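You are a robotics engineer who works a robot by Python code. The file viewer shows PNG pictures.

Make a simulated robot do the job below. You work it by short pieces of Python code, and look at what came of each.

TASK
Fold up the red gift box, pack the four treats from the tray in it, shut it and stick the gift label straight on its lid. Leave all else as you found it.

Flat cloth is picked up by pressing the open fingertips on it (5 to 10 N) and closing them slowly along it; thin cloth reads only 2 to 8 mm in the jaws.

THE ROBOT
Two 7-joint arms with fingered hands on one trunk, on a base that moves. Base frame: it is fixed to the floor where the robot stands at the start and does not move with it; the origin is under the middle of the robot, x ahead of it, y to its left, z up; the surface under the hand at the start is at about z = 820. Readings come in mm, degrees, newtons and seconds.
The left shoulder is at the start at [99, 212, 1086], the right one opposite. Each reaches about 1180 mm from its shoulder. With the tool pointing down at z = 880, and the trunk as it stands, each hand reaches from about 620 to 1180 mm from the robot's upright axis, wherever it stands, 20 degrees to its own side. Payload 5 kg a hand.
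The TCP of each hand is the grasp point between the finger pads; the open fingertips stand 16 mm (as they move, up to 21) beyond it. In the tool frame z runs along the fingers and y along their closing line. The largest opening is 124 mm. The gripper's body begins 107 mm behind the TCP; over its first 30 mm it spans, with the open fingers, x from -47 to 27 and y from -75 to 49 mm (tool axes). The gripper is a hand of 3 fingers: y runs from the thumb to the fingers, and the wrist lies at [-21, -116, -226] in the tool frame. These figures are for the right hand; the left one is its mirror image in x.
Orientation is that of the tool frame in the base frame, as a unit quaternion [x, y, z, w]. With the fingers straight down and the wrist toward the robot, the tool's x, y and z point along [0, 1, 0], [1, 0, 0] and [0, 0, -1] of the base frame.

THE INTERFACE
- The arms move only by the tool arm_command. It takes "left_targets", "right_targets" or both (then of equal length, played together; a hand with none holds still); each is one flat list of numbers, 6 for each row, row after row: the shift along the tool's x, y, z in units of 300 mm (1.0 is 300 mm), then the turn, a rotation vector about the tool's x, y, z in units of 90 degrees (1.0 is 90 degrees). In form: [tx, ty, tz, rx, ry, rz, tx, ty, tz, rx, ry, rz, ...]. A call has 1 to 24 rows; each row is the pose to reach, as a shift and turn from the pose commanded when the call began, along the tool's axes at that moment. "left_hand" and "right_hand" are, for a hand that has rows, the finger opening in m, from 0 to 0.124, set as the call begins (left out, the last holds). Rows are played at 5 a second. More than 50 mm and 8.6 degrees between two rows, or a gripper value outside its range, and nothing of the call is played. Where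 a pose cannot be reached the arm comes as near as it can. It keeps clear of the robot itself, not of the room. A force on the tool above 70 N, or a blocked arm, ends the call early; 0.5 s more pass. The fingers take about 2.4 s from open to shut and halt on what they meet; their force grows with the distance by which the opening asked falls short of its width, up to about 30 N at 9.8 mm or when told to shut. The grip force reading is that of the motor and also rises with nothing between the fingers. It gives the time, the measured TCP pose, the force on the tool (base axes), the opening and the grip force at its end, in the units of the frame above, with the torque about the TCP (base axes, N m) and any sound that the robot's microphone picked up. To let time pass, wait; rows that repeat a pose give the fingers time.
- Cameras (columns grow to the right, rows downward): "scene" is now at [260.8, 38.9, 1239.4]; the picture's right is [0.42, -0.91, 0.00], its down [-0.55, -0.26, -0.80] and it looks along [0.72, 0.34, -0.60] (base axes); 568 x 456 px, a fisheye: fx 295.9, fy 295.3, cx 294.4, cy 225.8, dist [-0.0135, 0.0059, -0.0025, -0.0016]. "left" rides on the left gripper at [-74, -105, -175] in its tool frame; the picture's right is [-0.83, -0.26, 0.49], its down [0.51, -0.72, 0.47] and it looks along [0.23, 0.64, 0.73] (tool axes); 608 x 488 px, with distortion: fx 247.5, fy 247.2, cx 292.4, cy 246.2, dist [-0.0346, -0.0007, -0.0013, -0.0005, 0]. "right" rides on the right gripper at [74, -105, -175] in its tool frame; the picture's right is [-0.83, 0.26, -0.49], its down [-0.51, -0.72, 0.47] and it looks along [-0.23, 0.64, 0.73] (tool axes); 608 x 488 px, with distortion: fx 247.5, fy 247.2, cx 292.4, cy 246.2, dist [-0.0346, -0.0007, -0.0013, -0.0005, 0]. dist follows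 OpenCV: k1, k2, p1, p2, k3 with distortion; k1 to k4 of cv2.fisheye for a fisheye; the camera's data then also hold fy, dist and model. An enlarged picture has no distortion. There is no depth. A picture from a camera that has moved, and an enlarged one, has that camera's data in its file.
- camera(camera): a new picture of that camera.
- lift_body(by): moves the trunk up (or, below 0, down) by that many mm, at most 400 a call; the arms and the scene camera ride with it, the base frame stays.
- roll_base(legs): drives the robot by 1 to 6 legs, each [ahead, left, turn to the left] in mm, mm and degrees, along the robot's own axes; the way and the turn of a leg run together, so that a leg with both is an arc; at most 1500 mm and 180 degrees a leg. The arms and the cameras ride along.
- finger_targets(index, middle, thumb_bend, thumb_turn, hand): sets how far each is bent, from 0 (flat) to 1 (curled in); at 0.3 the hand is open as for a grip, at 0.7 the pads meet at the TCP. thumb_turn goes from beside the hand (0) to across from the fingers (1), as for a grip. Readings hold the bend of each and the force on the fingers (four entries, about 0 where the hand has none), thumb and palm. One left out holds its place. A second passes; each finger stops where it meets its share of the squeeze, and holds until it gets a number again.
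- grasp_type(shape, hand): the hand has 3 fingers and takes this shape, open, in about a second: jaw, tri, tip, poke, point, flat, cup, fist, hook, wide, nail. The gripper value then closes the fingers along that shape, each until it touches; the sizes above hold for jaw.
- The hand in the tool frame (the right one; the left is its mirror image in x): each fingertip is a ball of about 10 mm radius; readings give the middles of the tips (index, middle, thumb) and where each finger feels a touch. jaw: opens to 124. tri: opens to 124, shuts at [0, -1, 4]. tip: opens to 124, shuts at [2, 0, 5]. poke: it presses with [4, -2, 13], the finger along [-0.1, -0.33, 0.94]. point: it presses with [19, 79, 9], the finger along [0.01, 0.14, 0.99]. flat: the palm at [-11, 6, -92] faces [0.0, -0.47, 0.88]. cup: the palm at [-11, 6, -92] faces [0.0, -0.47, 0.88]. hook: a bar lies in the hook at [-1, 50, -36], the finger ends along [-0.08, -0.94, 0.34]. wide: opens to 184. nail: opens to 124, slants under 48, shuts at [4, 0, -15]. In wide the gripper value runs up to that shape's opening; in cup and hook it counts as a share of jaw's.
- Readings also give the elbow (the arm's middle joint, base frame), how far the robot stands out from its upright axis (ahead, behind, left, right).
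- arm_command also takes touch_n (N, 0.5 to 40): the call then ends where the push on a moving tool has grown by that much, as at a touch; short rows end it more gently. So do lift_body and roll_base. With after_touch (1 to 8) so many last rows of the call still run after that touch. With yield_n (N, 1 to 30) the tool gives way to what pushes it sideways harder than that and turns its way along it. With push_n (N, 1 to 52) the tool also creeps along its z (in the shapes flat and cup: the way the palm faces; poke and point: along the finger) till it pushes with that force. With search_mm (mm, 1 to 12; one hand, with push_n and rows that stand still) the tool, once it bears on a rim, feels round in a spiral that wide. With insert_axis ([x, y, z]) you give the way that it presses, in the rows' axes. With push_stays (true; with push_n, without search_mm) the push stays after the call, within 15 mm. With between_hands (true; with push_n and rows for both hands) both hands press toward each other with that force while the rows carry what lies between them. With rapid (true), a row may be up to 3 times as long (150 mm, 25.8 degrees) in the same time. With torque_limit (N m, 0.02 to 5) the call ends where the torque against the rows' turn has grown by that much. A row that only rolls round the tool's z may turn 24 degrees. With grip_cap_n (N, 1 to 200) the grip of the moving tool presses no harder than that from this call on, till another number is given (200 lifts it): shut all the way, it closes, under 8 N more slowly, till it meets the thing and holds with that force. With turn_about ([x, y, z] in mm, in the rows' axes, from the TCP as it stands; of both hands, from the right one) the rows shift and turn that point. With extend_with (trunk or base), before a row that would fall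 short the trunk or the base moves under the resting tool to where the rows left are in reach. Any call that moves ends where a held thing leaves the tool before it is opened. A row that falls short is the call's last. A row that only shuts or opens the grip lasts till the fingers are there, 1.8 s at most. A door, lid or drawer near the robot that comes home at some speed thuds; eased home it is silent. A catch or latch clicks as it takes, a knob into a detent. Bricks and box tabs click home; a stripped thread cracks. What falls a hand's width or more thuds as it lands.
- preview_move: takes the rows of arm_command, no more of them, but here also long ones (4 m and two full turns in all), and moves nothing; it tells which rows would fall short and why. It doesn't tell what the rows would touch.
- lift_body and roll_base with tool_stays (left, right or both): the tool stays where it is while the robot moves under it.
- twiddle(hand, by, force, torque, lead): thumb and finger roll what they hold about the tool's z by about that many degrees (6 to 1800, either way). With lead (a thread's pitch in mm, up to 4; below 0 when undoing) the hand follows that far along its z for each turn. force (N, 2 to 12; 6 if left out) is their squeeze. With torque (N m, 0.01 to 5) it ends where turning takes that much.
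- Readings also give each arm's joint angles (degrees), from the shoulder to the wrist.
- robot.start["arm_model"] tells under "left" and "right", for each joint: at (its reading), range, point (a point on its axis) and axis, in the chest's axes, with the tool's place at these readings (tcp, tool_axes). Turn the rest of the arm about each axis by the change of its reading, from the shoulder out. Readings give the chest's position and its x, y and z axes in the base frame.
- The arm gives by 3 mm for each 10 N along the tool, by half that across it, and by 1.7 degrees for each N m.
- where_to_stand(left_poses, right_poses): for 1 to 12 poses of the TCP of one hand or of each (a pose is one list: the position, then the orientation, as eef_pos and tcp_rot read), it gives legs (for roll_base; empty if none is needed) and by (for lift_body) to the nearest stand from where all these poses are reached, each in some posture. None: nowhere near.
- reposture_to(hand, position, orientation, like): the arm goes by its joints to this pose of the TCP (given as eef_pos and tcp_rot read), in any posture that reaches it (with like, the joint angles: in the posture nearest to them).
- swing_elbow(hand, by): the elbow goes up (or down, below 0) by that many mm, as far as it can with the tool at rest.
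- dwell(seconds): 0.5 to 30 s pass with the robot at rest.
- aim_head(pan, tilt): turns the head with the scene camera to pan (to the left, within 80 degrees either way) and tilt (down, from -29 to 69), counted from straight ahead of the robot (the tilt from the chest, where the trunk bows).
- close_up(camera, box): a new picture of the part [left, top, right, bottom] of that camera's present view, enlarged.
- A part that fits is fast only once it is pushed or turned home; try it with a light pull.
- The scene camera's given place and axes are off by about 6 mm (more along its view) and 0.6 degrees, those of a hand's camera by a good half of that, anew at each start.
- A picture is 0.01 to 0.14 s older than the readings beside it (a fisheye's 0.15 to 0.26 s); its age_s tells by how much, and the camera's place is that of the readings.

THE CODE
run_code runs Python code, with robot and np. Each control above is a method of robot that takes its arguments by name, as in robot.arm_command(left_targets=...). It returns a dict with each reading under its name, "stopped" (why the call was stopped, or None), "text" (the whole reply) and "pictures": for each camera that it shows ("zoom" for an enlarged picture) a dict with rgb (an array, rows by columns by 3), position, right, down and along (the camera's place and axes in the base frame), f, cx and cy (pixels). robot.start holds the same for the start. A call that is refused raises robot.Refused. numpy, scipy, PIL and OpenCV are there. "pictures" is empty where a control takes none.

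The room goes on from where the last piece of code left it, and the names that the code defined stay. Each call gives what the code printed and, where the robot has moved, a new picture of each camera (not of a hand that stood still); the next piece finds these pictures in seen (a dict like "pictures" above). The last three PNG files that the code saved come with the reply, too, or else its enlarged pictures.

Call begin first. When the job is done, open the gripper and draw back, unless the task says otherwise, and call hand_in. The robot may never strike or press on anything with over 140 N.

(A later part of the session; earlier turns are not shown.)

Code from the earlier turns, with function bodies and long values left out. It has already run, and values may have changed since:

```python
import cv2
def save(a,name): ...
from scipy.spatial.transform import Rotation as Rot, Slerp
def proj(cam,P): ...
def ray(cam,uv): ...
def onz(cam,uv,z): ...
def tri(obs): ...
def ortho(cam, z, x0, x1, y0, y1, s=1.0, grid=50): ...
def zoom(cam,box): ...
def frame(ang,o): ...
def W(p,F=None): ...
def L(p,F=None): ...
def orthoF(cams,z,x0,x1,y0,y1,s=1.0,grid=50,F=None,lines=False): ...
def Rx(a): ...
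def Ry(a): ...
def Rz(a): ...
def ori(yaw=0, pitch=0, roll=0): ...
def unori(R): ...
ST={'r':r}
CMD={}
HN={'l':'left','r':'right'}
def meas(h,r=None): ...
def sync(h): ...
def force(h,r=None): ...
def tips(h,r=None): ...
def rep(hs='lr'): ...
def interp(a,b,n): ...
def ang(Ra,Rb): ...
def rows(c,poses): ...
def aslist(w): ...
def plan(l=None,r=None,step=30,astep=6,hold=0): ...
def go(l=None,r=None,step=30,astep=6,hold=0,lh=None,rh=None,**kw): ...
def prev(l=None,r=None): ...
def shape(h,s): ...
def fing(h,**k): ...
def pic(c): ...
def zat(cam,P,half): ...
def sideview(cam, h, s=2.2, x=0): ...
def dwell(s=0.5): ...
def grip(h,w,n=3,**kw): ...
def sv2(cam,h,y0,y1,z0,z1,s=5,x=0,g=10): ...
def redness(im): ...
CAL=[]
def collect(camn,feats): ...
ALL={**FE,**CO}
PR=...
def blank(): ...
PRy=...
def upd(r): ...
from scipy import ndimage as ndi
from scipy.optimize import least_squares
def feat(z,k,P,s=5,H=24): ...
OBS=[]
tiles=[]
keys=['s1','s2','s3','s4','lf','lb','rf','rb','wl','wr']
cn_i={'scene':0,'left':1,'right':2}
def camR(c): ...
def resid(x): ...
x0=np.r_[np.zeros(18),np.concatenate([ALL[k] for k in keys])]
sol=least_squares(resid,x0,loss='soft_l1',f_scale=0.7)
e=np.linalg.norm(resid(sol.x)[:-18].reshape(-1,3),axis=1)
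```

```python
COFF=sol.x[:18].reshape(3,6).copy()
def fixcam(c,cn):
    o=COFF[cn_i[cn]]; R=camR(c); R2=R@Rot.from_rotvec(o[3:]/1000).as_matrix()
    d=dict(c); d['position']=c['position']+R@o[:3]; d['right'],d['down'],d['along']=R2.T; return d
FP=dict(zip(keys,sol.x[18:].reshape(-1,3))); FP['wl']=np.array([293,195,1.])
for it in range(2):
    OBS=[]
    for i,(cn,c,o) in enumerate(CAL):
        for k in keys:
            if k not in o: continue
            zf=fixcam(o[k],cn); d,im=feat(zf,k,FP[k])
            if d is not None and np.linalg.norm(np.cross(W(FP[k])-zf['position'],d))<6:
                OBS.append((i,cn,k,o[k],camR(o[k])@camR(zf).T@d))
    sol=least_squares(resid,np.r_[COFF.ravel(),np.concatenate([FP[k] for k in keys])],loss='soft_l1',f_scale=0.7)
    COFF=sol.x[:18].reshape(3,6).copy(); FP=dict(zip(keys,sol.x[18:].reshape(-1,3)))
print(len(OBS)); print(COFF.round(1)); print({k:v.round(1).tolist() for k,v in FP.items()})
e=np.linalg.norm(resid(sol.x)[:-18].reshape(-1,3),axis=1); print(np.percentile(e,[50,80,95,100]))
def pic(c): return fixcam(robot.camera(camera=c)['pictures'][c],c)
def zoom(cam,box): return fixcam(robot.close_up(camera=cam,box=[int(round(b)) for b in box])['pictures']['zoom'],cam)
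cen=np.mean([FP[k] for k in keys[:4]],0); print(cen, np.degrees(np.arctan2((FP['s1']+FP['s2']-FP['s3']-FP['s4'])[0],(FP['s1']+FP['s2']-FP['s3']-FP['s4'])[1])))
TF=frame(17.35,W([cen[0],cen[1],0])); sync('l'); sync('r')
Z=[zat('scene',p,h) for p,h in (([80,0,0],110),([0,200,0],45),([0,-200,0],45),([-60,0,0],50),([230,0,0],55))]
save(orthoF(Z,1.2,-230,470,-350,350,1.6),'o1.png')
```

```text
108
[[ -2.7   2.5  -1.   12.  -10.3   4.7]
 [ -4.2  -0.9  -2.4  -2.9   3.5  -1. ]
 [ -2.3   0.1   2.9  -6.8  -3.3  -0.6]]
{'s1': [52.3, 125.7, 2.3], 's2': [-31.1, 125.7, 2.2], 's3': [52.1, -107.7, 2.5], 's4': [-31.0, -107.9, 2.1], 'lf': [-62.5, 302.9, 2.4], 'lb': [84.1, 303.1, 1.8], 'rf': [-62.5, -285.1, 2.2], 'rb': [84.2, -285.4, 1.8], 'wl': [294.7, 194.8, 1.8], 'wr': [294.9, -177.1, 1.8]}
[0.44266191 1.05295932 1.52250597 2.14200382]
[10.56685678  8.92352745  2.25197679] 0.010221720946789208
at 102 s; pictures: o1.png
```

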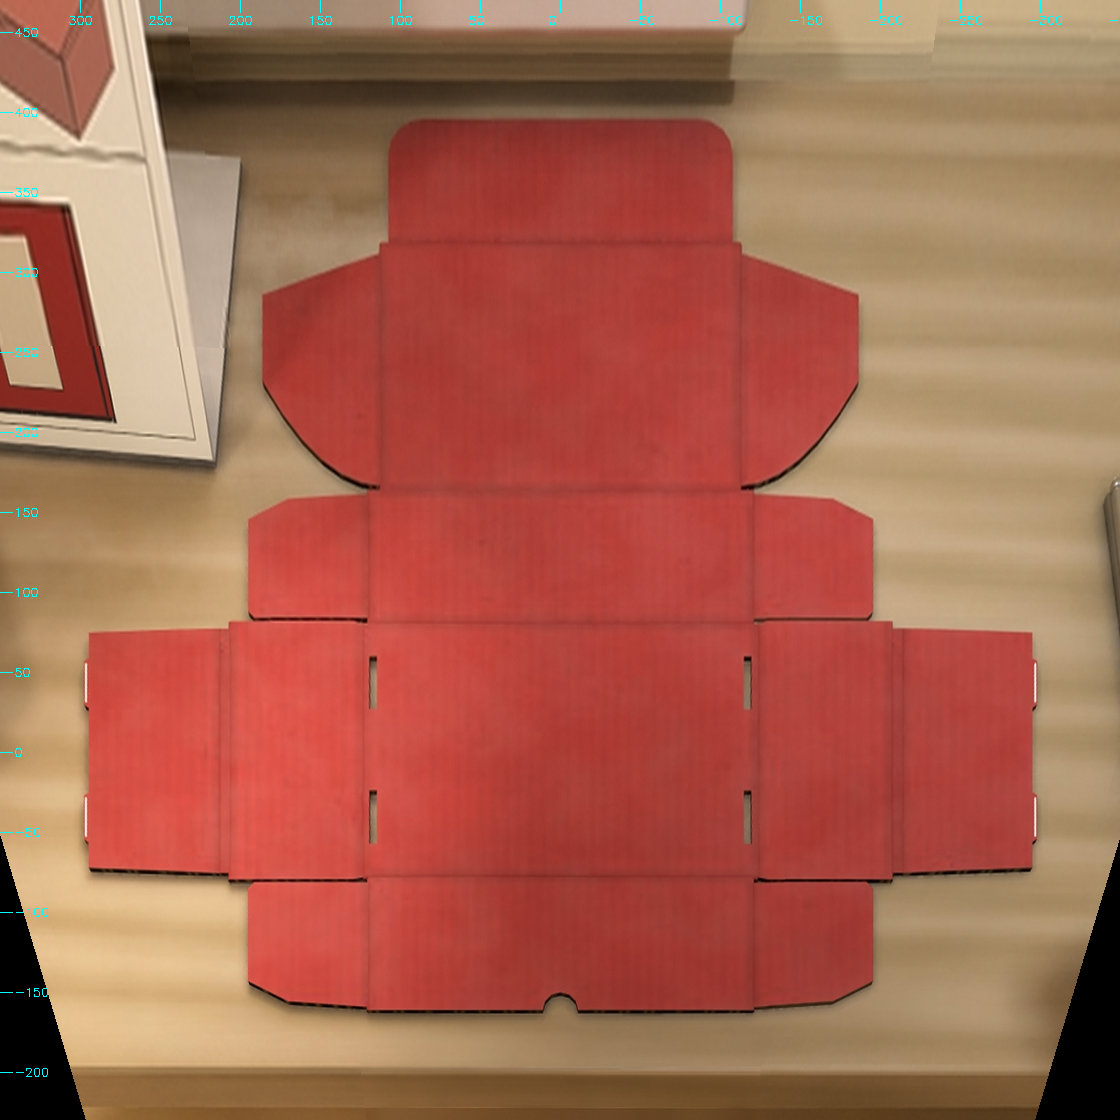

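```python
r=dwell(0.5)
for n in ('left','right'): print(r[n+'_joint angles'],L(r[n+'_elbow']).round())
SC=pic('scene'); LC=pic('left'); RC=pic('right')
za=zoom('scene',[120,85,340,245])
zb=zoom('right',[10,0,340,200])
save(cv2.resize(za['rgb'],None,fx=2,fy=2,interpolation=cv2.INTER_CUBIC),'a.png')
zc=zoom('left',[170,60,370,260]); save(zc['rgb'],'b.png')
print(za['rgb'].shape,zc['rgb'].shape)
```

```text
[-21.5, 108.8, 45.4, 124.9, 76.9, -48.6, 37.8] [-634.  650.  543.]
[93.0, 74.6, -59.8, 124.7, 71.9, -68.0, 30.8] [-624. -668.  396.]
(568, 568, 3) (486, 608, 3)
at 102 s; pictures: scene, a.png, b.png
```

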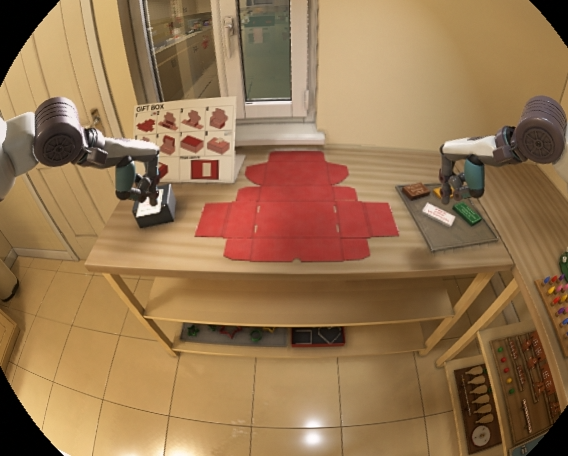

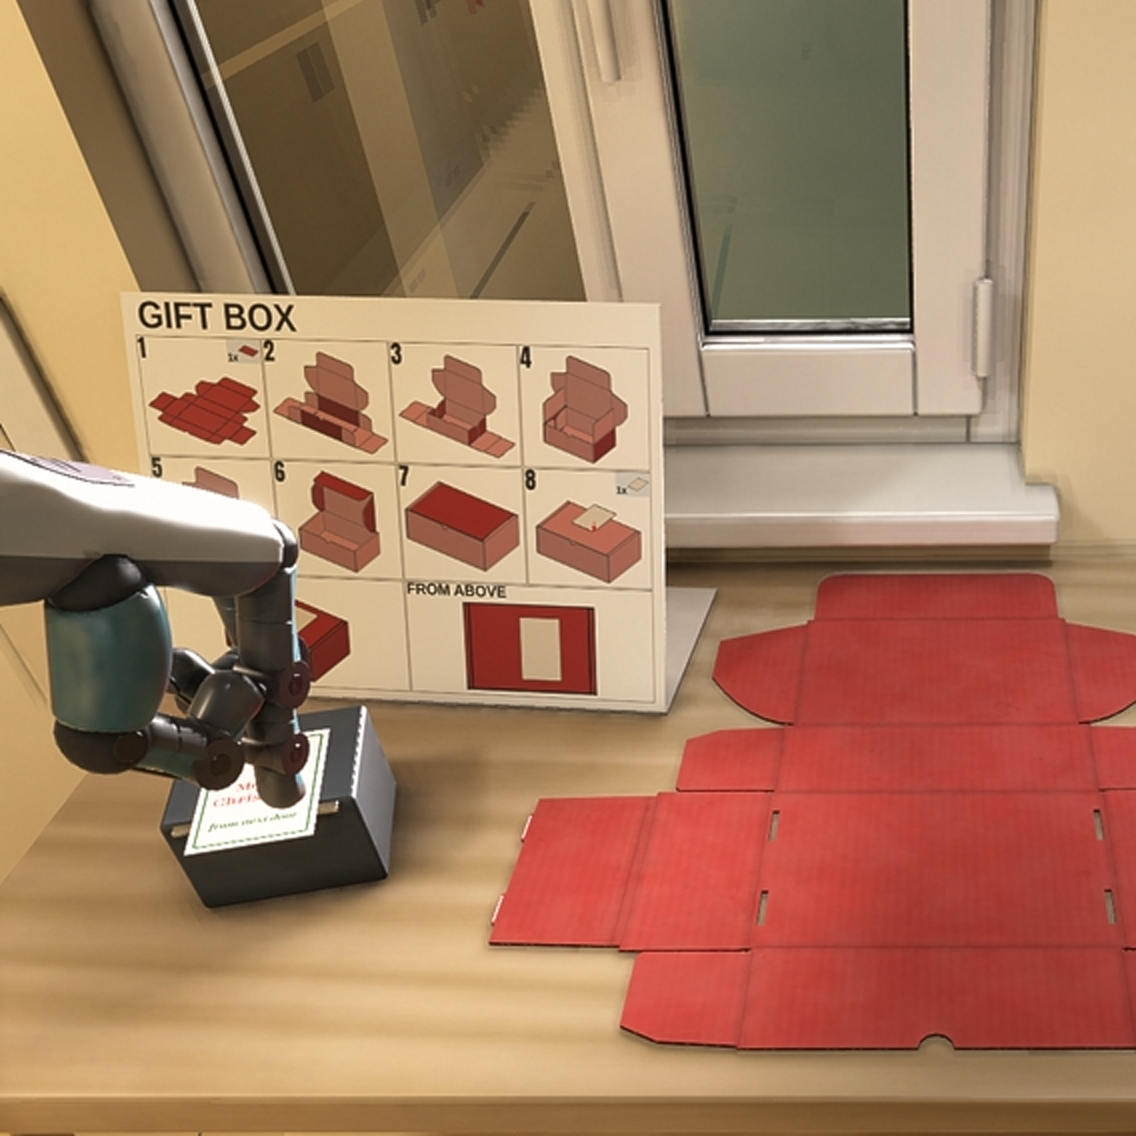

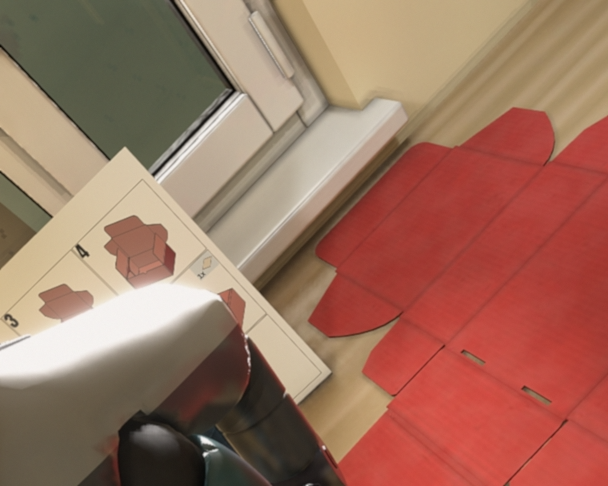

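```python
def T(*obs):
    P,e=tri(obs); return L(P).round(1),e
print('card top right',T((za,(660/2,304/2)),(zc,(126,147))))
print('card bottom right',T((za,(669/2,710/2)),(zc,(331,373))))
print('sill top right',T((za,(1058/2,517/2)),(zc,(402,103))))
print('sill bottom right',T((za,(1058/2,543/2)),(zc,(409,120))))
for nm,uv in dict(disp_fr=(387,877),disp_fl=(208,906),disp_br=(396,780)).items(): print(nm,L(onz(za,np.array(uv)/2,820)).round())
Z=[zat('scene',p,h) for p,h in (([0,-450,0],80),)]
save(orthoF(Z,20,-230,250,-750,-250,1.8),'o1.png')
```

```text
card top right (array([328.5, 202.6, 263.3]), [0.8, 0.8])
card bottom right (array([185.2, 215.4,  -0.6]), [1.2, 1.2])
sill top right (array([ 389.8, -108.9,   58.7]), [1.1, 1.1])
sill bottom right (array([ 396.7, -111.2,   30.4]), [0.4, 0.4])
disp_fr [ -8. 382.   0.]
disp_fl [-37. 496.   0.]
disp_br [ 99. 409.   0.]
at 102 s; pictures: o1.png
```

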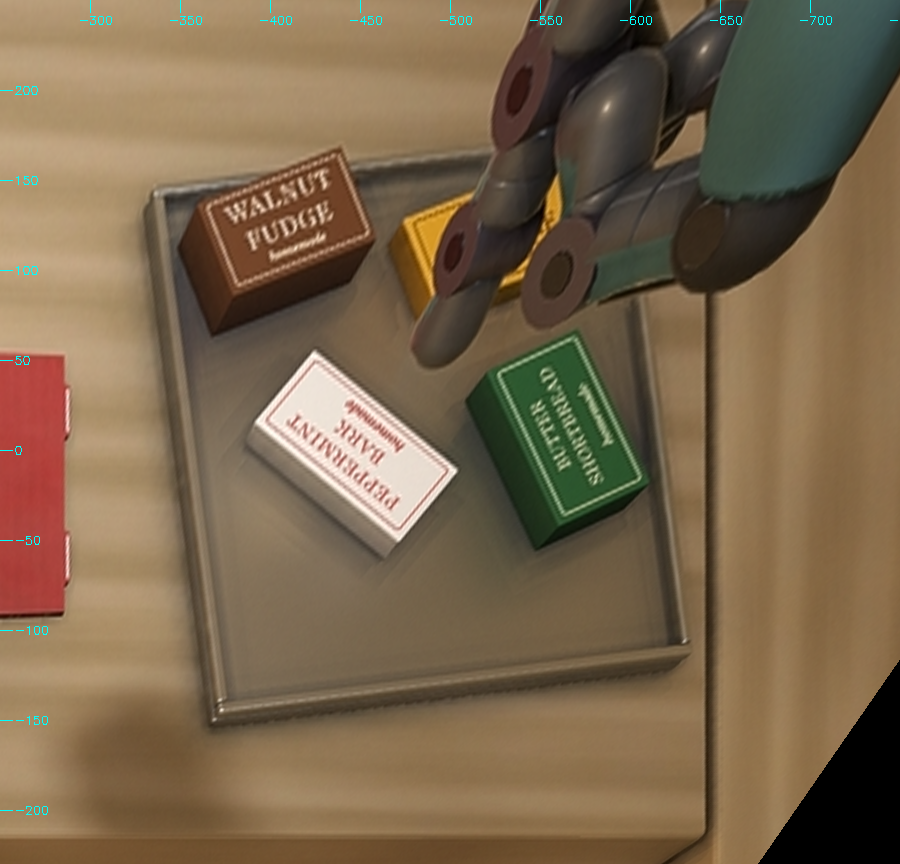

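```python
def repost(h,p,R,like=None):
    a=dict(hand=HN[h],position=[float(x) for x in W(p)],orientation=[float(x) for x in Rot.from_matrix(TF['R']@R).as_quat()])
    if like is not None: a['like']=like
    r=upd(robot.reposture_to(**a)); sync(h); return r
def joints():
    r=ST['r']
    for n in ('left','right'): print(n,r[n+'_joint angles'],'elbow',L(r[n+'_elbow']).round())
repost('l',[-200,230,250],ori(-20,0),like=[95,55,-58,122,70,-85,35]); joints()
go(r=([-200,-230,250],ori(20,0)),l=([-200,230,250],ori(-20,0))); joints(); rep()
shape('l','jaw'); shape('r','jaw')
print(prev(l=([0,85,30],ori(-15,0)),r=([0,-85,30],ori(15,0))))
print(prev(l=([-70,85,20],ori(-15,0)),r=([-70,-85,20],ori(15,0))))
```

```text
left [87.4, 64.3, -52.6, 125.5, 65.4, -76.3, 36.6] elbow [-563.  624.  354.]
right [92.6, 74.5, -59.7, 124.6, 71.7, -67.9, 30.8] elbow [-629. -671.  396.]
left [87.5, 64.1, -52.8, 125.3, 65.4, -76.6, 35.9] elbow [-563.  625.  354.]
right [93.6, 64.9, -60.1, 125.6, 65.9, -74.2, 38.6] elbow [-557. -636.  378.]
l t 110.4 p [-198.8  230.4  249.8] ypr [-20.3  -0.2   0.2] F [ 0.  -0.9  0.6] w 0.1 ff [0.0, 0.0, 0.0, 0.0, 0.1, 0.1] tips [[-200.0, 225.1, 245.6], [-197.7, 243.4, 306.3], [-206.1, 224.1, 300.2]]
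r t 110.4 p [-199.4 -230.1  250.2] ypr [20.1 -0.2  0.1] F [ 0.2 -0.5  0.5] w 0.0 ff [0.0, 0.0, 0.0, 0.1, 0.1, 0.0] tips [[-199.4, -224.6, 246.7], [-198.2, -244.1, 305.7], [-205.8, -224.0, 299.8]]
every row is in reach
left fingertips at the last pose, as now bent (base frame): [[909.0, 145.0, 845.0], [911.0, 169.0, 845.0], [767.0, 148.0, 848.0]]
right fingertips at the last pose, as now bent (base frame): [[942.0, 32.0, 844.0], [952.0, 11.0, 844.0], [829.0, -49.0, 846.0]]
every row is in reach
left fingertips at the last pose, as now bent (base frame): [[842.0, 124.0, 835.0], [844.0, 148.0, 835.0], [701.0, 128.0, 838.0]]
right fingertips at the last pose, as now bent (base frame): [[875.0, 11.0, 835.0], [887.0, -9.0, 834.0], [762.0, -69.0, 836.0]]
at 112 s; pictures: scene, right, left
```

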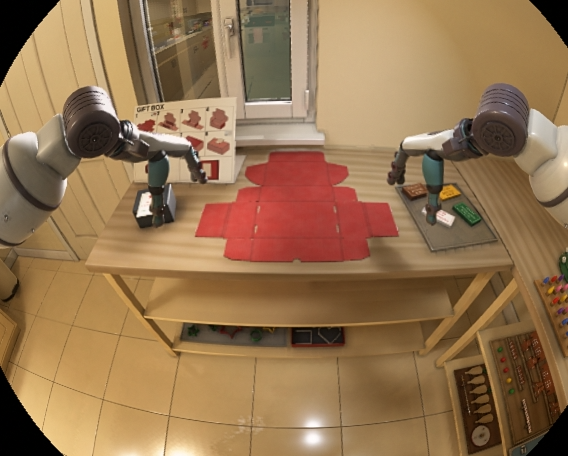

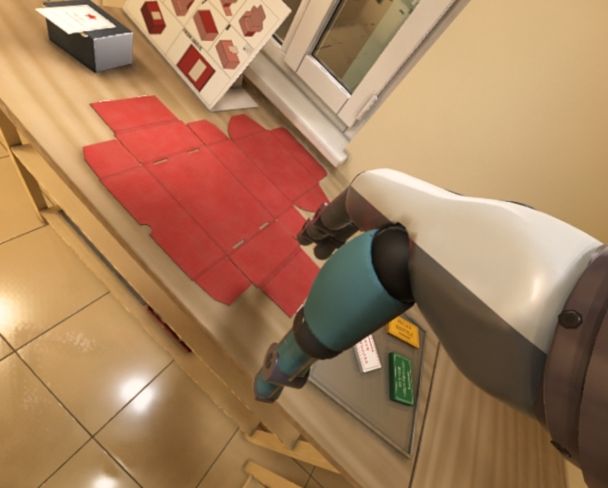

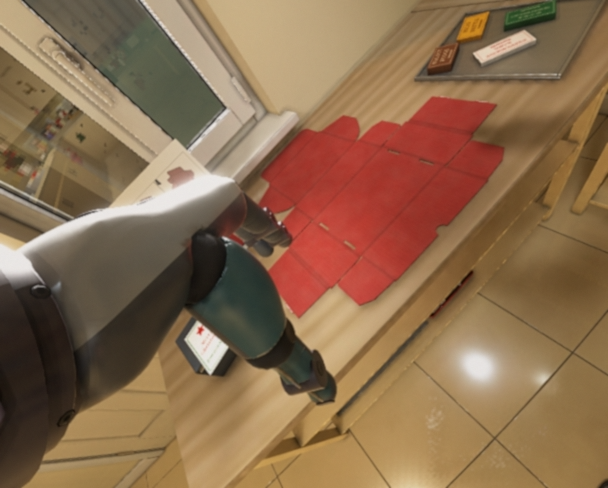

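```python
def G(h,w,**kw): return go(**{h:w},**kw)
def dmove(h,d,**kw): return go(**{h:(CMD[h][0]+np.array(d,float),None)},**kw)
go(l=([0,100,60],ori(-20,0)),r=([0,-100,60],ori(20,0)),lh=100,rh=100); dwell(0.5); rep()
for h in 'rl':
    dmove(h,[0,0,-28]); r=dmove(h,[0,0,-20],step=2,touch_n=4); dwell(0.6); rep(h)
```

```text
l t 118.2 p [  1.3 100.7  58.3] ypr [-20.3  -0.2   0.2] F [ 0.6  0.2 -0.5] w 98.0 ff [0.0, 0.0, 0.1, 0.0, 0.1, 0.0] tips [[53.7, 72.1, 53.6], [61.9, 94.4, 52.3], [-56.3, 121.9, 56.2]]
r t 118.2 p [  -2.  -100.7   57.5] ypr [20.3 -0.1  0.2] F [-0.4 -0.1 -1.5] w 100.3 ff [0.1, 0.1, 0.1, 0.0, 0.1, 0.1] tips [[51.5, -71.2, 52.1], [58.8, -93.5, 51.7], [-59.3, -122.0, 54.0]]
  >> stopped in row 9 (right hand): the force on the tool changed by as much as was asked; the commanded pose now lies on the row's line, as far along as the tool got
r t 122.2 p [ -0.3 -98.4  19.8] ypr [20.3  0.3  0.2] F [-1.3 -0.   0.8] w 99.8 ff [0.0, 0.4, 0.1, 0.1, 0.0, 0.0] tips [[53.1, -68.8, 14.8], [60.1, -93.0, 15.2], [-57.6, -119.8, 15.9]]
  >> stopped in row 10 (left hand): the force on the tool changed by as much as was asked; the commanded pose now lies on the row's line, as far along as the tool got
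l t 126.6 p [  0.2 100.7  19.6] ypr [-20.3  -0.2   0.3] F [-1.   0.9  0.3] w 98.2 ff [0.0, 1.2, 0.1, 0.1, 0.0, 0.0] tips [[52.6, 72.0, 15.0], [61.9, 94.7, 14.0], [-57.3, 122.0, 17.4]]
at 127 s; pictures: scene, right, left
```

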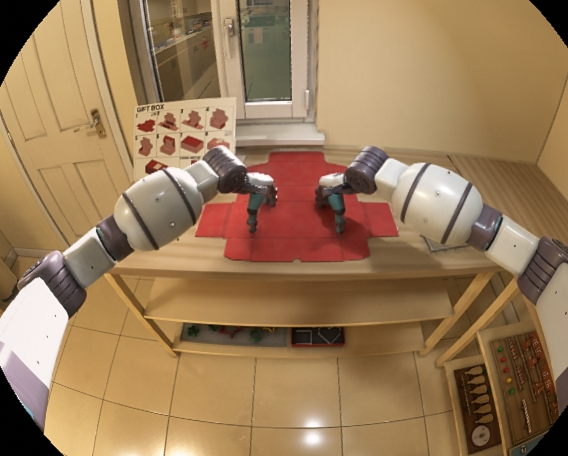

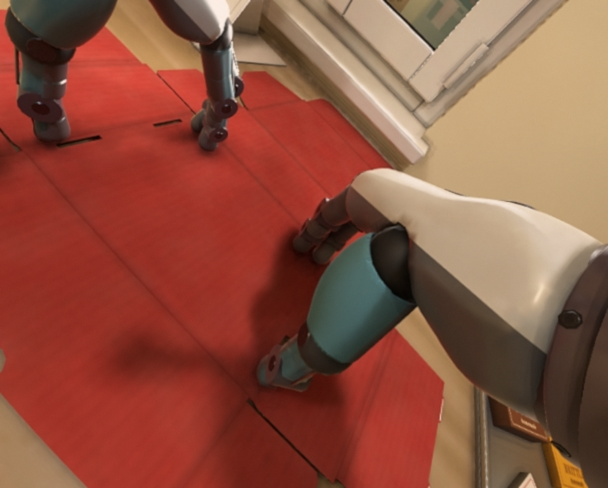

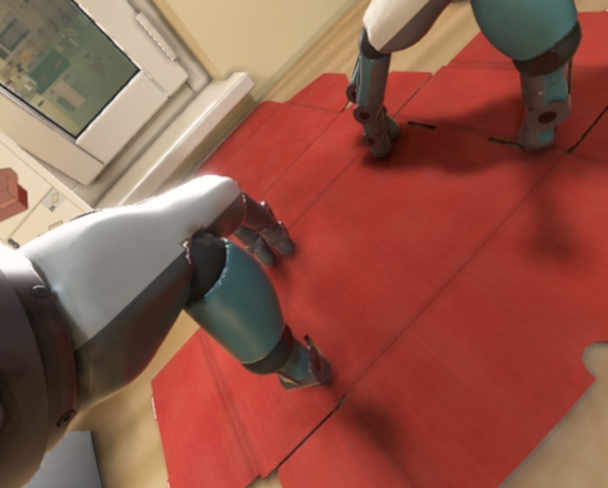

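```python
go(l=([0,100,17.3],ori(-20,0)),r=([0,-100,17.3],ori(20,0)),hold=2); rep()
go(l=([-35,100,17.3],None),r=([-35,-100,17.3],None),step=5); rep()
go(l=([-72,100,17.3],None),r=([-72,-100,17.3],None),step=5); rep()
go(l=([-72,100,30],None),r=([-72,-100,30],None),step=5)
go(l=([-150,230,150],None),r=([-150,-230,150],None))
dwell(0.5)
Z=[zat('scene',p,h) for p,h in (([20,0,0],110),([-80,0,0],55))]
save(orthoF(Z,2.3,-260,400,-330,330,1.4),'o1.png')
```

```text
l t 127.7 p [ 0.7 99.3 18.8] ypr [-19.9   0.2  -0.1] F [0.3 1.  2.2] w 98.1 ff [0.0, 2.8, 0.0, 0.0, 0.0, 0.0] tips [[53.3, 71.1, 14.7], [62.4, 94.5, 14.6], [-57.0, 120.1, 16.1]]
r t 127.7 p [  0.4 -99.6  17.9] ypr [19.9  0.3 -0.3] F [-1.2  0.5  3.3] w 99.8 ff [0.0, 4.3, 0.0, 0.1, 0.0, 0.0] tips [[54.1, -70.5, 12.8], [61.7, -94.0, 13.3], [-56.9, -120.7, 14.0]]
l t 129.6 p [-33.8  99.   19.4] ypr [-19.8   0.6  -0.2] F [2.2 0.  4.8] w 98.3 ff [0.0, 4.7, 0.1, 0.1, 0.0, 0.1] tips [[18.9, 70.8, 15.6], [27.6, 94.3, 14.2], [-91.5, 119.6, 16.4]]
r t 129.6 p [-34.5 -99.7  17.8] ypr [19.9  0.4 -0.2] F [ 1.8 -0.5  5.1] w 99.9 ff [0.1, 4.6, 0.0, 0.0, 0.1, 0.1] tips [[19.2, -70.6, 12.8], [26.5, -94.2, 13.9], [-91.9, -120.7, 13.8]]
l t 131.7 p [-70.9  99.2  18.1] ypr [-19.9   0.3  -0.2] F [ 2.2 -0.1  2.6] w 98.2 ff [0.1, 3.0, 0.0, 0.0, 0.0, 0.1] tips [[-18.3, 70.9, 14.1], [-9.6, 94.4, 12.7], [-128.6, 119.9, 15.3]]
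r t 131.7 p [-70.6 -99.6  18.3] ypr [19.9  0.4 -0.2] F [ 1.9 -0.4  4.8] w 100.3 ff [0.1, 4.2, 0.1, 0.0, 0.1, 0.0] tips [[-16.9, -70.4, 13.3], [-8.5, -94.0, 12.8], [-127.9, -120.6, 14.3]]
at 136 s; pictures: scene, right, left, o1.png
```

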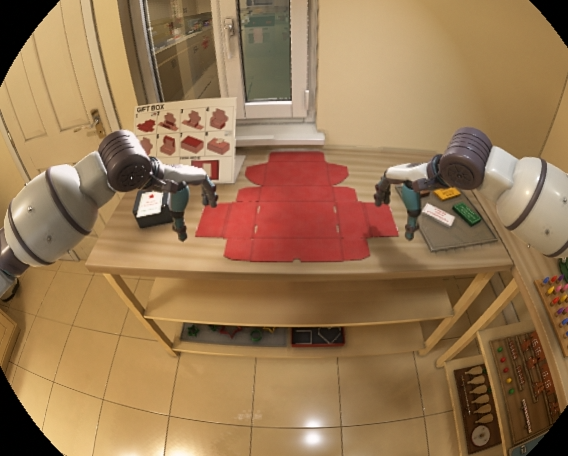

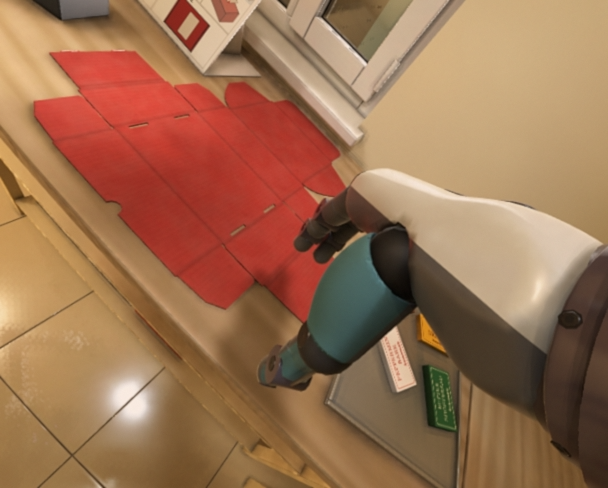

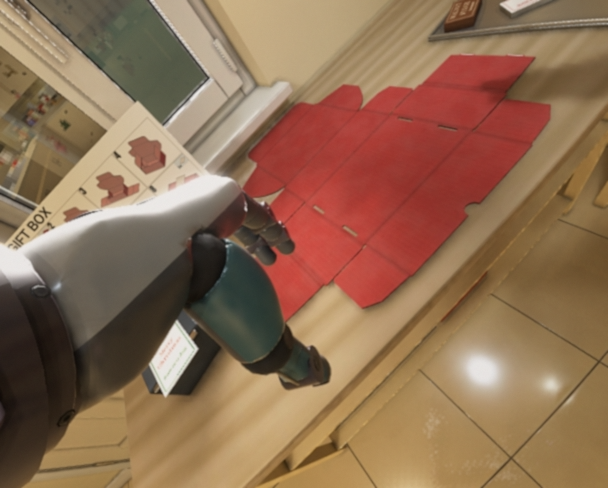

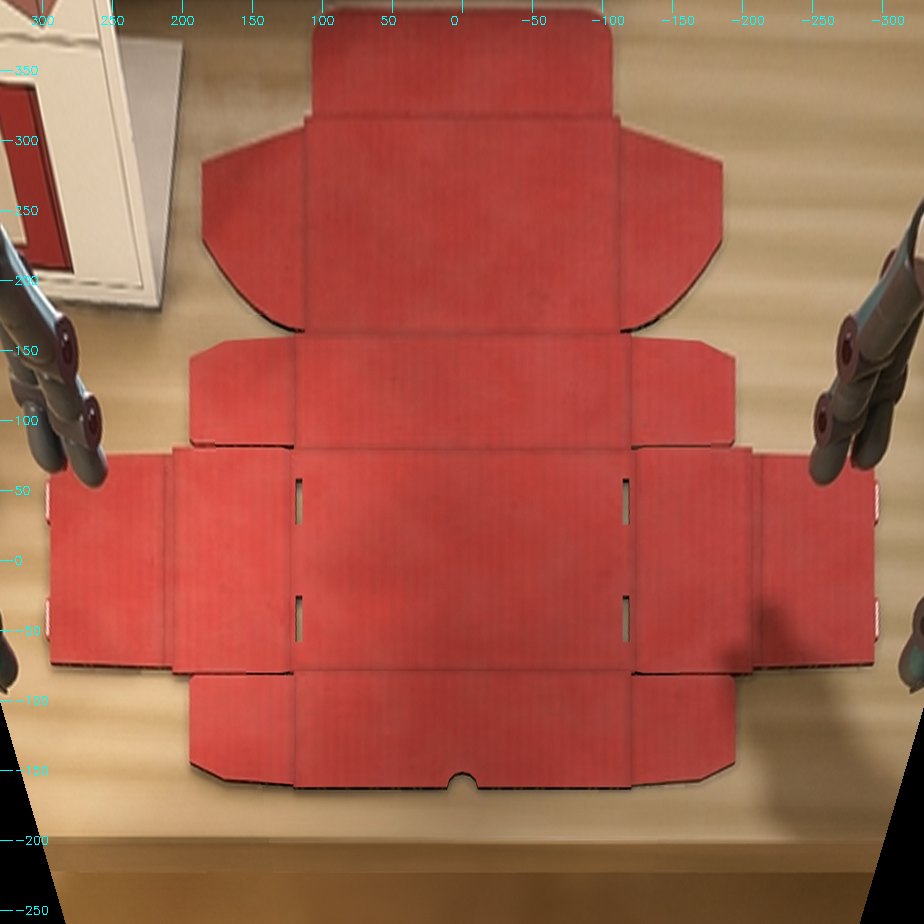

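```python
def mir(h,p): return np.array(p,float)*([1,1,1] if h=='r' else [-1,1,1])
def at(h,P,R,off):  # TCP pose that puts the tool point off (given for the right hand) at P
    return (np.asarray(P,float)-R@mir(h,off),R)
def pt(h,off,c=None):
    p,R=c or meas(h); return p+R@mir(h,off)
FM=[-15.5,131.2,-23.6]; FI=[16.8,117.9,-30.2]
shape('l','flat'); shape('r','flat'); dwell(1)
Rl,Rr=ori(-20,0),ori(20,0)
go(l=at('l',[50,85,60],Rl,FM),r=at('r',[50,-85,60],Rr,FM)); dwell(0.5)
for h in 'rl':
    dmove(h,[0,0,-35]); r=dmove(h,[0,0,-20],step=2,touch_n=4); dwell(0.6); rep(h)
go(l=(CMD['l'][0]-[0,0,5],None),r=(CMD['r'][0]-[0,0,5],None),hold=3); rep()
go(l=(CMD['l'][0]-[25,0,0],None),r=(CMD['r'][0]-[25,0,0],None),step=4); rep()
Z=[zat('scene',p,h) for p,h in (([20,0,0],110),)]
save(orthoF(Z,2.3,-260,400,-330,330,1.0),'o1.png')
```

```text
>> stopped in row 10 (right hand): the force on the tool changed by as much as was asked; the commanded pose now lies on the row's line, as far along as the tool got
r t 146.2 p [ -78.2 -115.3  -15. ] ypr [19.8  0.5 -0.2] F [-0.9 -0.   3. ] w 0.0 ff [0.1, 2.4, 0.0, 0.0, 0.0, 0.0] tips [[28.3, -60.0, 15.8], [51.1, -84.7, 10.7], [-30.6, -44.3, 43.4]]
  >> stopped in row 10 (left hand): the force on the tool changed by as much as was asked; the commanded pose now lies on the row's line, as far along as the tool got
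l t 150.3 p [-79.  114.1 -14.3] ypr [-19.8  -0.1  -0.1] F [0.3 0.4 1. ] w 0.0 ff [0.0, 0.0, 0.0, 0.0, 0.0, 0.1] tips [[27.6, 59.1, 16.0], [52.2, 82.2, 15.6], [-30.8, 41.9, 42.6]]
l t 151.6 p [-78.  113.5 -18.2] ypr [-19.9   1.    0. ] F [ 1.  -0.   6.4] w 0.0 ff [0.0, 5.0, 0.1, 0.1, 0.0, 0.0] tips [[28.0, 58.5, 14.2], [52.2, 83.3, 9.5], [-30.9, 41.5, 39.9]]
r t 151.6 p [ -77.9 -114.5  -17.5] ypr [19.9  1.4 -0.3] F [-0.2  0.2  3.9] w 0.0 ff [0.0, 3.9, 0.0, 0.0, 0.1, 0.0] tips [[28.0, -59.0, 15.3], [49.6, -84.3, 11.2], [-31.4, -43.6, 41.9]]
l t 153.4 p [-102.4  113.6  -15.2] ypr [-19.7   1.2   0.1] F [2.  0.  5.9] w 0.0 ff [0.1, 6.0, 0.0, 0.0, 0.1, 0.1] tips [[3.6, 58.9, 17.7], [25.3, 83.7, 12.2], [-55.4, 41.8, 43.1]]
r t 153.4 p [-102.4 -114.5  -17.2] ypr [19.7  1.3 -0.4] F [ 1.8 -0.7  3.3] w 0.0 ff [0.0, 3.8, 0.0, 0.1, 0.1, 0.0] tips [[3.7, -59.4, 15.4], [25.5, -84.5, 9.3], [-55.5, -43.7, 42.1]]
at 153 s; pictures: scene, right, left, o1.png
```

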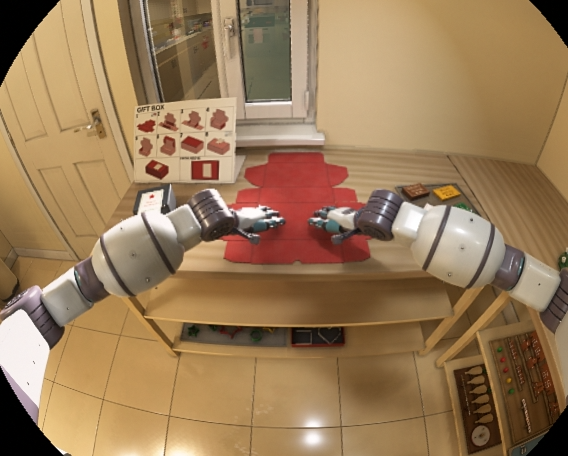

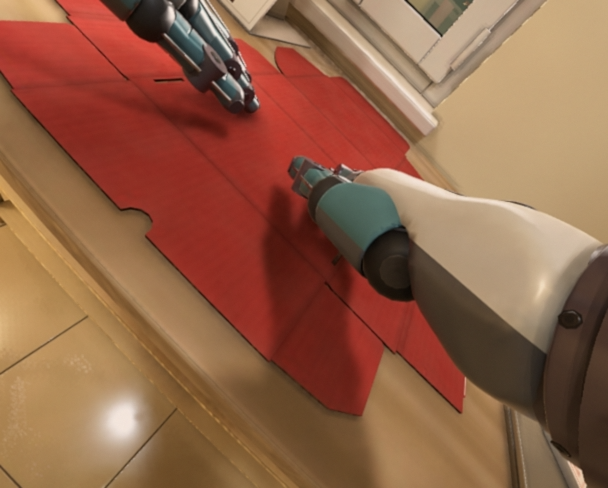

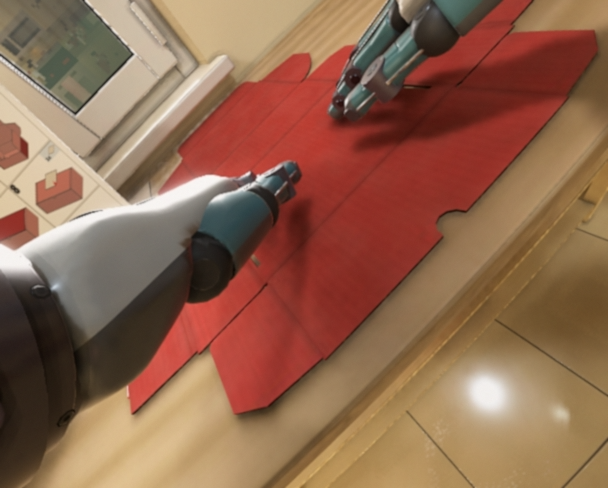

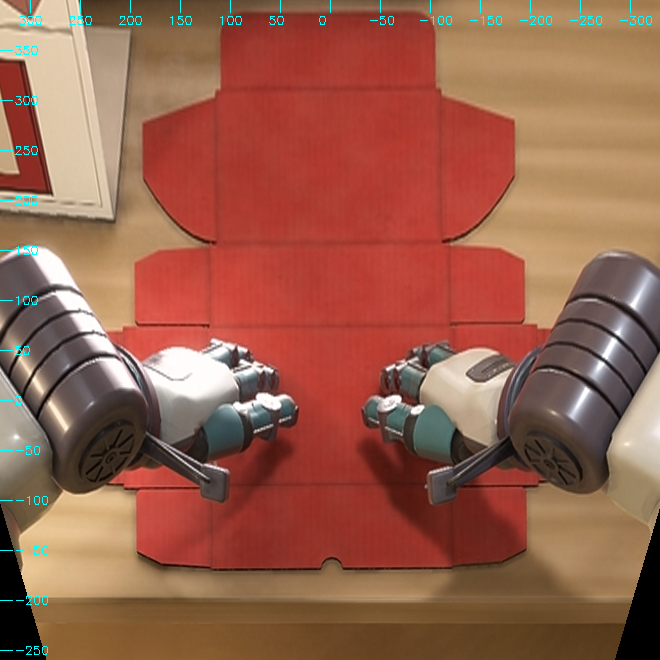

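```python
go(l=(CMD['l'][0]+[0,0,20],None),r=(CMD['r'][0]+[0,0,20],None),step=8)
go(l=([0,230,90],ori(-20,0)),r=([0,-230,90],ori(20,0)))
shape('l','poke'); shape('r','poke'); dwell(1)
go(l=([92,240,45],ori(-20,0)),r=([92,-240,45],ori(20,0))); dwell(0.5)
for h in 'rl':
    dmove(h,[0,0,-18]); r=dmove(h,[0,0,-20],step=2,touch_n=3); dwell(0.6); rep(h)
```

```text
>> stopped in row 9 (right hand): the force on the tool changed by as much as was asked; the commanded pose now lies on the row's line, as far along as the tool got
r t 166.5 p [  92.7 -240.2   15.8] ypr [19.9 -0.4  0.1] F [ 0.2 -0.3  2.2] w 0.0 ff [1.9, 0.0, 0.0, 0.1, 0.0, 0.0] tips [[93.6, -236.1, 12.3], [92.7, -254.2, 72.7], [87.1, -233.9, 65.2]]
  >> stopped in row 6 (left hand): the force on the tool changed by as much as was asked; the commanded pose now lies on the row's line, as far along as the tool got
l t 170.2 p [ 91.5 241.7  15.6] ypr [-20.   -1.1   0.2] F [0.3 0.4 0.1] w 0.0 ff [0.1, 0.0, 0.1, 0.0, 0.0, 0.1] tips [[91.0, 237.5, 12.0], [92.6, 255.4, 72.3], [85.8, 234.0, 64.7]]
at 170 s; pictures: scene, right, left
```

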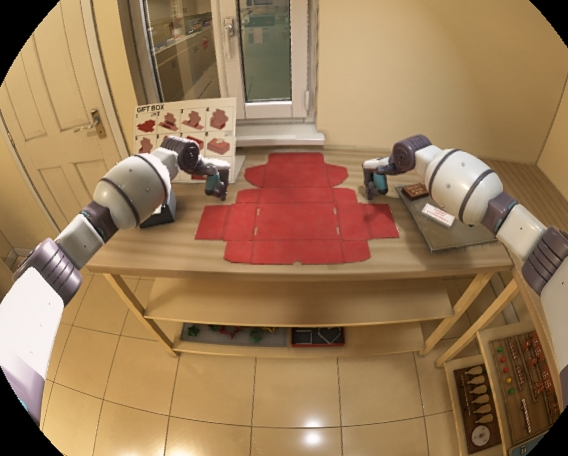

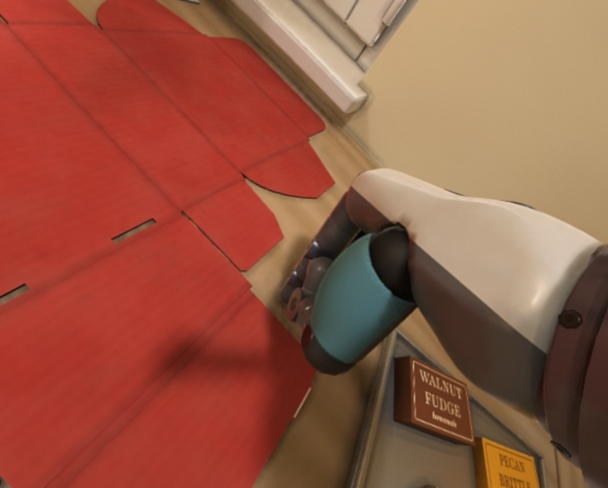

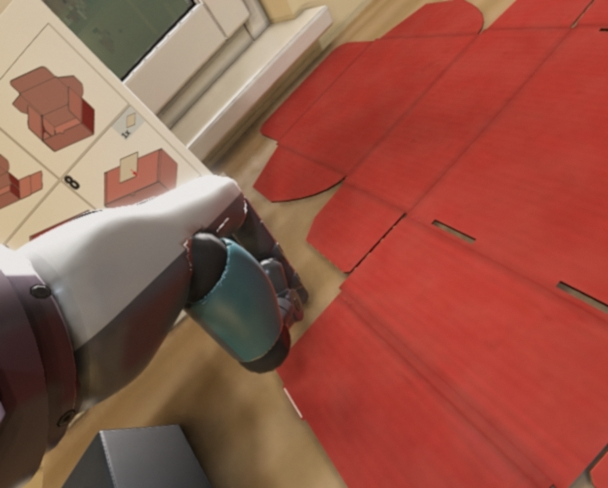

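```python
go(l=([50,240,15.5],ori(-20,0)),r=([50,-240,15.5],ori(20,0)),step=4); rep()
go(l=([13,240,15.5],ori(-20,0)),r=([13,-240,15.5],ori(20,0)),step=4); rep()
go(l=([18,240,15.5],None),r=([18,-240,15.5],None),step=4)
go(l=([18,240,70],None),r=([18,-240,70],None),step=15)
Z=[zat('scene',p,h) for p,h in (([-30,0,0],110),([-100,0,0],55))]
save(orthoF(Z,2.3,-260,400,-330,330,1.4),'o1.png')
```

```text
l t 173.1 p [ 49.9 239.9  15.7] ypr [-20.    0.2   0.2] F [-0.7 -0.7  0.5] w 0.0 ff [1.6, 0.0, 0.0, 0.1, 0.1, 0.0] tips [[48.2, 235.4, 11.8], [50.0, 254.0, 72.3], [43.3, 232.6, 64.8]]
r t 173.1 p [  49.6 -239.8   15.2] ypr [19.9  0.1 -0.1] F [ 1.7 -0.5  2.3] w 0.0 ff [3.5, 0.1, 0.1, 0.0, 0.1, 0.0] tips [[49.2, -236.0, 10.5], [49.2, -253.9, 72.1], [43.6, -233.6, 64.6]]
l t 175.6 p [ 14.  240.6  16.8] ypr [-20.    0.2   0.2] F [ 1.3 -1.3  0.3] w 0.0 ff [0.8, 0.0, 0.0, 0.1, 0.0, 0.1] tips [[13.5, 236.0, 12.1], [14.0, 254.7, 73.4], [7.3, 233.3, 65.9]]
r t 175.6 p [  13.4 -240.1   15.7] ypr [19.9 -0.1 -0.2] F [ 1.6 -0.1  0.3] w 0.0 ff [0.8, 0.0, 0.0, 0.0, 0.0, 0.0] tips [[13.0, -236.3, 11.0], [13.0, -254.1, 72.6], [5.2, -233.9, 65.6]]
at 178 s; pictures: scene, right, left, o1.png
```

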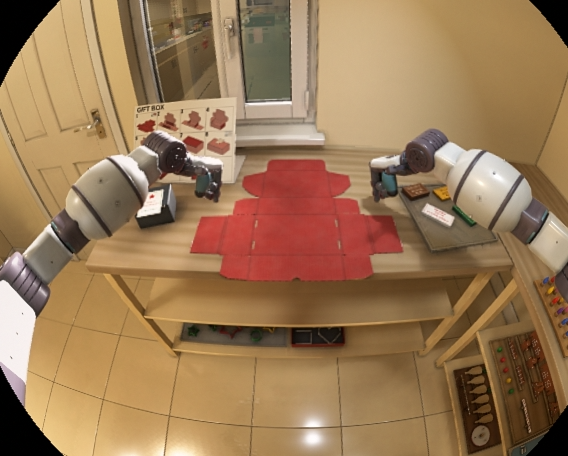

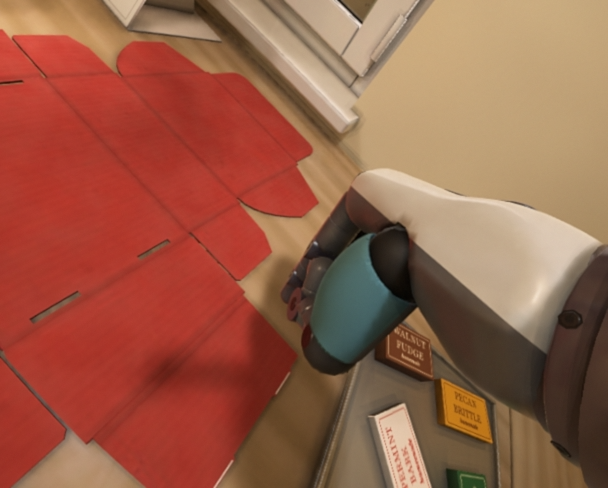

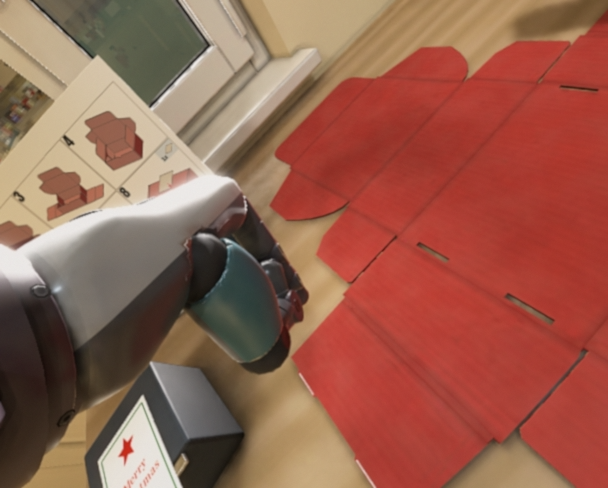

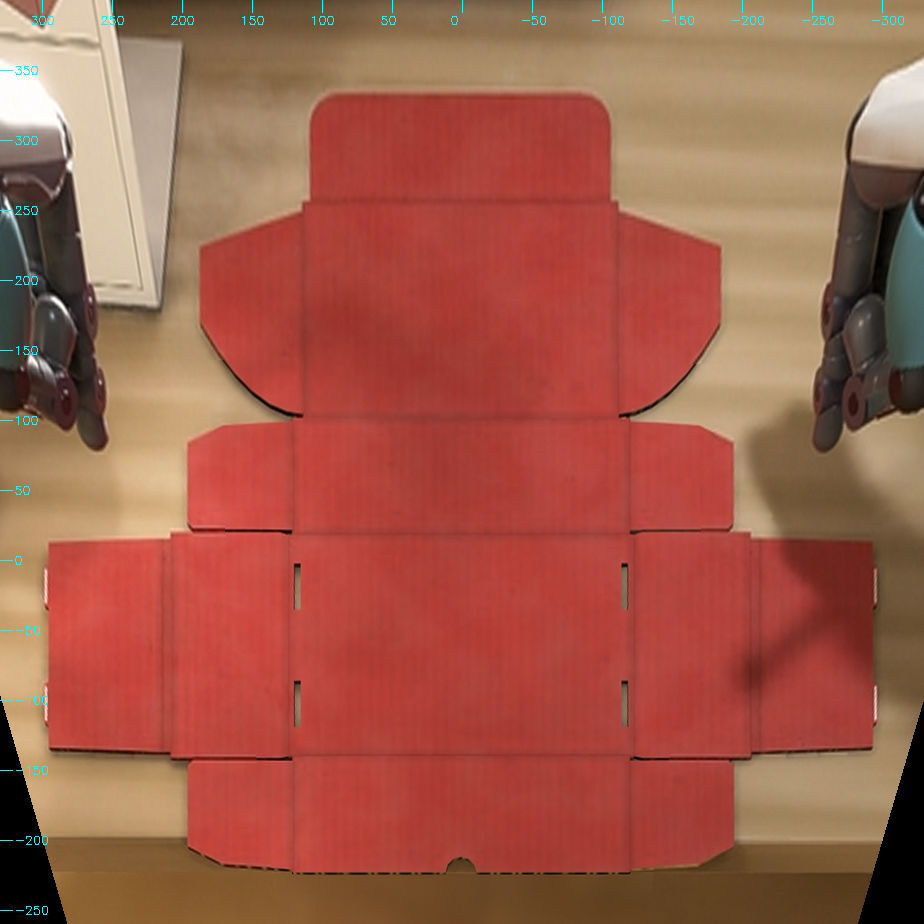

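```python
BX=dict(u=-60.3,v=0.8,yaw=0.0,z=1.1,F=0,B=0,FL=0,FR=0,BL=0,BR=0,SL=0,SR=0,TL=0,TR=0,IL=0,IR=0,LID=0,WL=0,WR=0,TK=0,tu=0,tv=0)
def H4(R=np.eye(3),t=(0,0,0)):
    M=np.eye(4); M[:3,:3]=R; M[:3,3]=t; return M
def hinge(M,pos,dirang,a):  # child frame: x outward from the hinge, y along the hinge, z = inner face normal
    return M@H4(Rz(dirang),[pos[0],pos[1],0])@H4(Ry(-a))
def frames(b=None):
    b=b or BX; M0=H4(Rz(b['yaw'])@Ry(b['tu'])@Rx(b['tv']),[b['u'],b['v'],b['z']]); f={'base':M0}
    f['F']=hinge(M0,(-79.5,0),180,b['F']); f['B']=hinge(M0,(79.5,0),0,b['B'])
    f['FL']=hinge(f['F'],(0,-120.5),-90,b['FL']); f['FR']=hinge(f['F'],(0,120.5),90,b['FR'])
    f['BL']=hinge(f['B'],(0,120.5),90,b['BL']); f['BR']=hinge(f['B'],(0,-120.5),-90,b['BR'])
    for s,g in (('L',1),('R',-1)):
        f['S'+s]=hinge(M0,(0,g*123.5),g*90,b['S'+s]); f['T'+s]=hinge(f['S'+s],(83.5,0),0,b['T'+s]); f['I'+s]=hinge(f['T'+s],(7,0),0,b['I'+s])
    f['LID']=hinge(f['B'],(83,0),0,b['LID']); f['TK']=hinge(f['LID'],(154.5,0),0,b['TK'])
    f['WL']=hinge(f['LID'],(0,112.5),90,b['WL']); f['WR']=hinge(f['LID'],(0,-112.5),-90,b['WR'])
    return f
ear=np.array([(0,3),(72,3),(74,5),(74,64),(50,76.5),(0,80)]); wing=np.array([(0,2),(12,4),(28,12),(45,27),(60,46),(73.5,67),(73.5,122),(0,147)])
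def rect(l,w,w2=None): w2=w2 or w; return np.array([(0,-w),(l,-w2),(l,w2),(0,w)])
POLY={'base':np.array([(-79.5,-123.5),(79.5,-123.5),(79.5,123.5),(-79.5,123.5)]),'F':rect(82,120.5),'B':rect(83,120.5),'FL':ear,'FR':ear*[1,-1],'BL':ear*[1,-1],'BR':ear,
 'SL':rect(83.5,80.5),'SR':rect(83.5,80.5),'TL':rect(7,76),'TR':rect(7,76),'IL':rect(80,76,73.5),'IR':rect(80,76,73.5),'LID':rect(154.5,112.5),
 'TK':np.array([(0,-107),(60,-107),(71,-102),(76,-90),(76,90),(71,102),(60,107),(0,107)]),'WL':wing*[1,-1],'WR':wing}
def pp(name,x,y,z=0,b=None): return (frames(b)[name]@np.array([x,y,z,1.]))[:3]
def polys(b=None):
    f=frames(b); return {k:(np.c_[P,np.zeros(len(P)),np.ones(len(P))]@f[k].T)[:,:3] for k,P in POLY.items()}
def overlay(cam,b=None,k=1.0,only=None,gamma=0.8):
    im=cv2.resize(cam['rgb'],None,fx=k,fy=k,interpolation=cv2.INTER_CUBIC); im=(255*(im/255.)**gamma).astype(np.uint8)
    for n,P in polys(b).items():
        if only and n not in only: continue
        Q=np.concatenate([np.linspace(P[i],P[(i+1)%len(P)],max(2,int(np.linalg.norm(P[i]-P[(i+1)%len(P)])/4))) for i in range(len(P))])
        uv=(proj(cam,W(Q))+0.5)*k-0.5
        for q in uv:
            if 0<=q[0]<im.shape[1]-1 and 0<=q[1]<im.shape[0]-1: im[int(round(q[1])),int(round(q[0]))]=(0,255,255)
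    return im
def Bp(p): return (frames()['base']@np.r_[np.array(p,float)-[0,0,BX['z']],1])[:3]
go(l=([-35,150,90],ori(-60,0)),r=([-150,-200,120],ori(20,0)))
shape('l','jaw'); shape('r','flat')
go(l=([-35,50,50],ori(-80,1.2)),lh=100); dwell(0.5)
dmove('l',[0,0,-22]); dmove('l',[0,0,-20],step=2,touch_n=4); dmove('l',[0,0,-5],hold=3); rep('l')
z=zat('scene',[-30,0,0],110); save(overlay(z,k=1.7),'o1.png')
Rr=ori(20,5)
print(prev(r=[at('r',[-260,-50,30],Rr,FM),at('r',[-240,-50,-18],Rr,FM),at('r',[-215,-50,-18],Rr,FM),at('r',[-150,-50,55],Rr,FM),at('r',[-105,-50,50],Rr,FM)]))
```

```text
>> stopped in row 7 (left hand): the force on the tool changed by as much as was asked; the commanded pose now lies on the row's line, as far along as the tool got
l t 188.5 p [-35.2  48.6  17.3] ypr [-79.8   0.8   0. ] F [-0.3 -1.3  8.7] w 99.6 ff [0.0, 2.1, 0.0, 0.0, 6.4, 0.0] tips [[-32.6, -12.0, 13.8], [-9.6, -8.4, 12.7], [-45.9, 108.4, 12.7]]
every row is in reach
right fingertips at the last pose, as now bent (base frame): [[747.0, 6.0, 869.0], [779.0, -9.0, 869.0], [687.0, 4.0, 898.0]]
at 189 s; pictures: scene, right, left, o1.png
```

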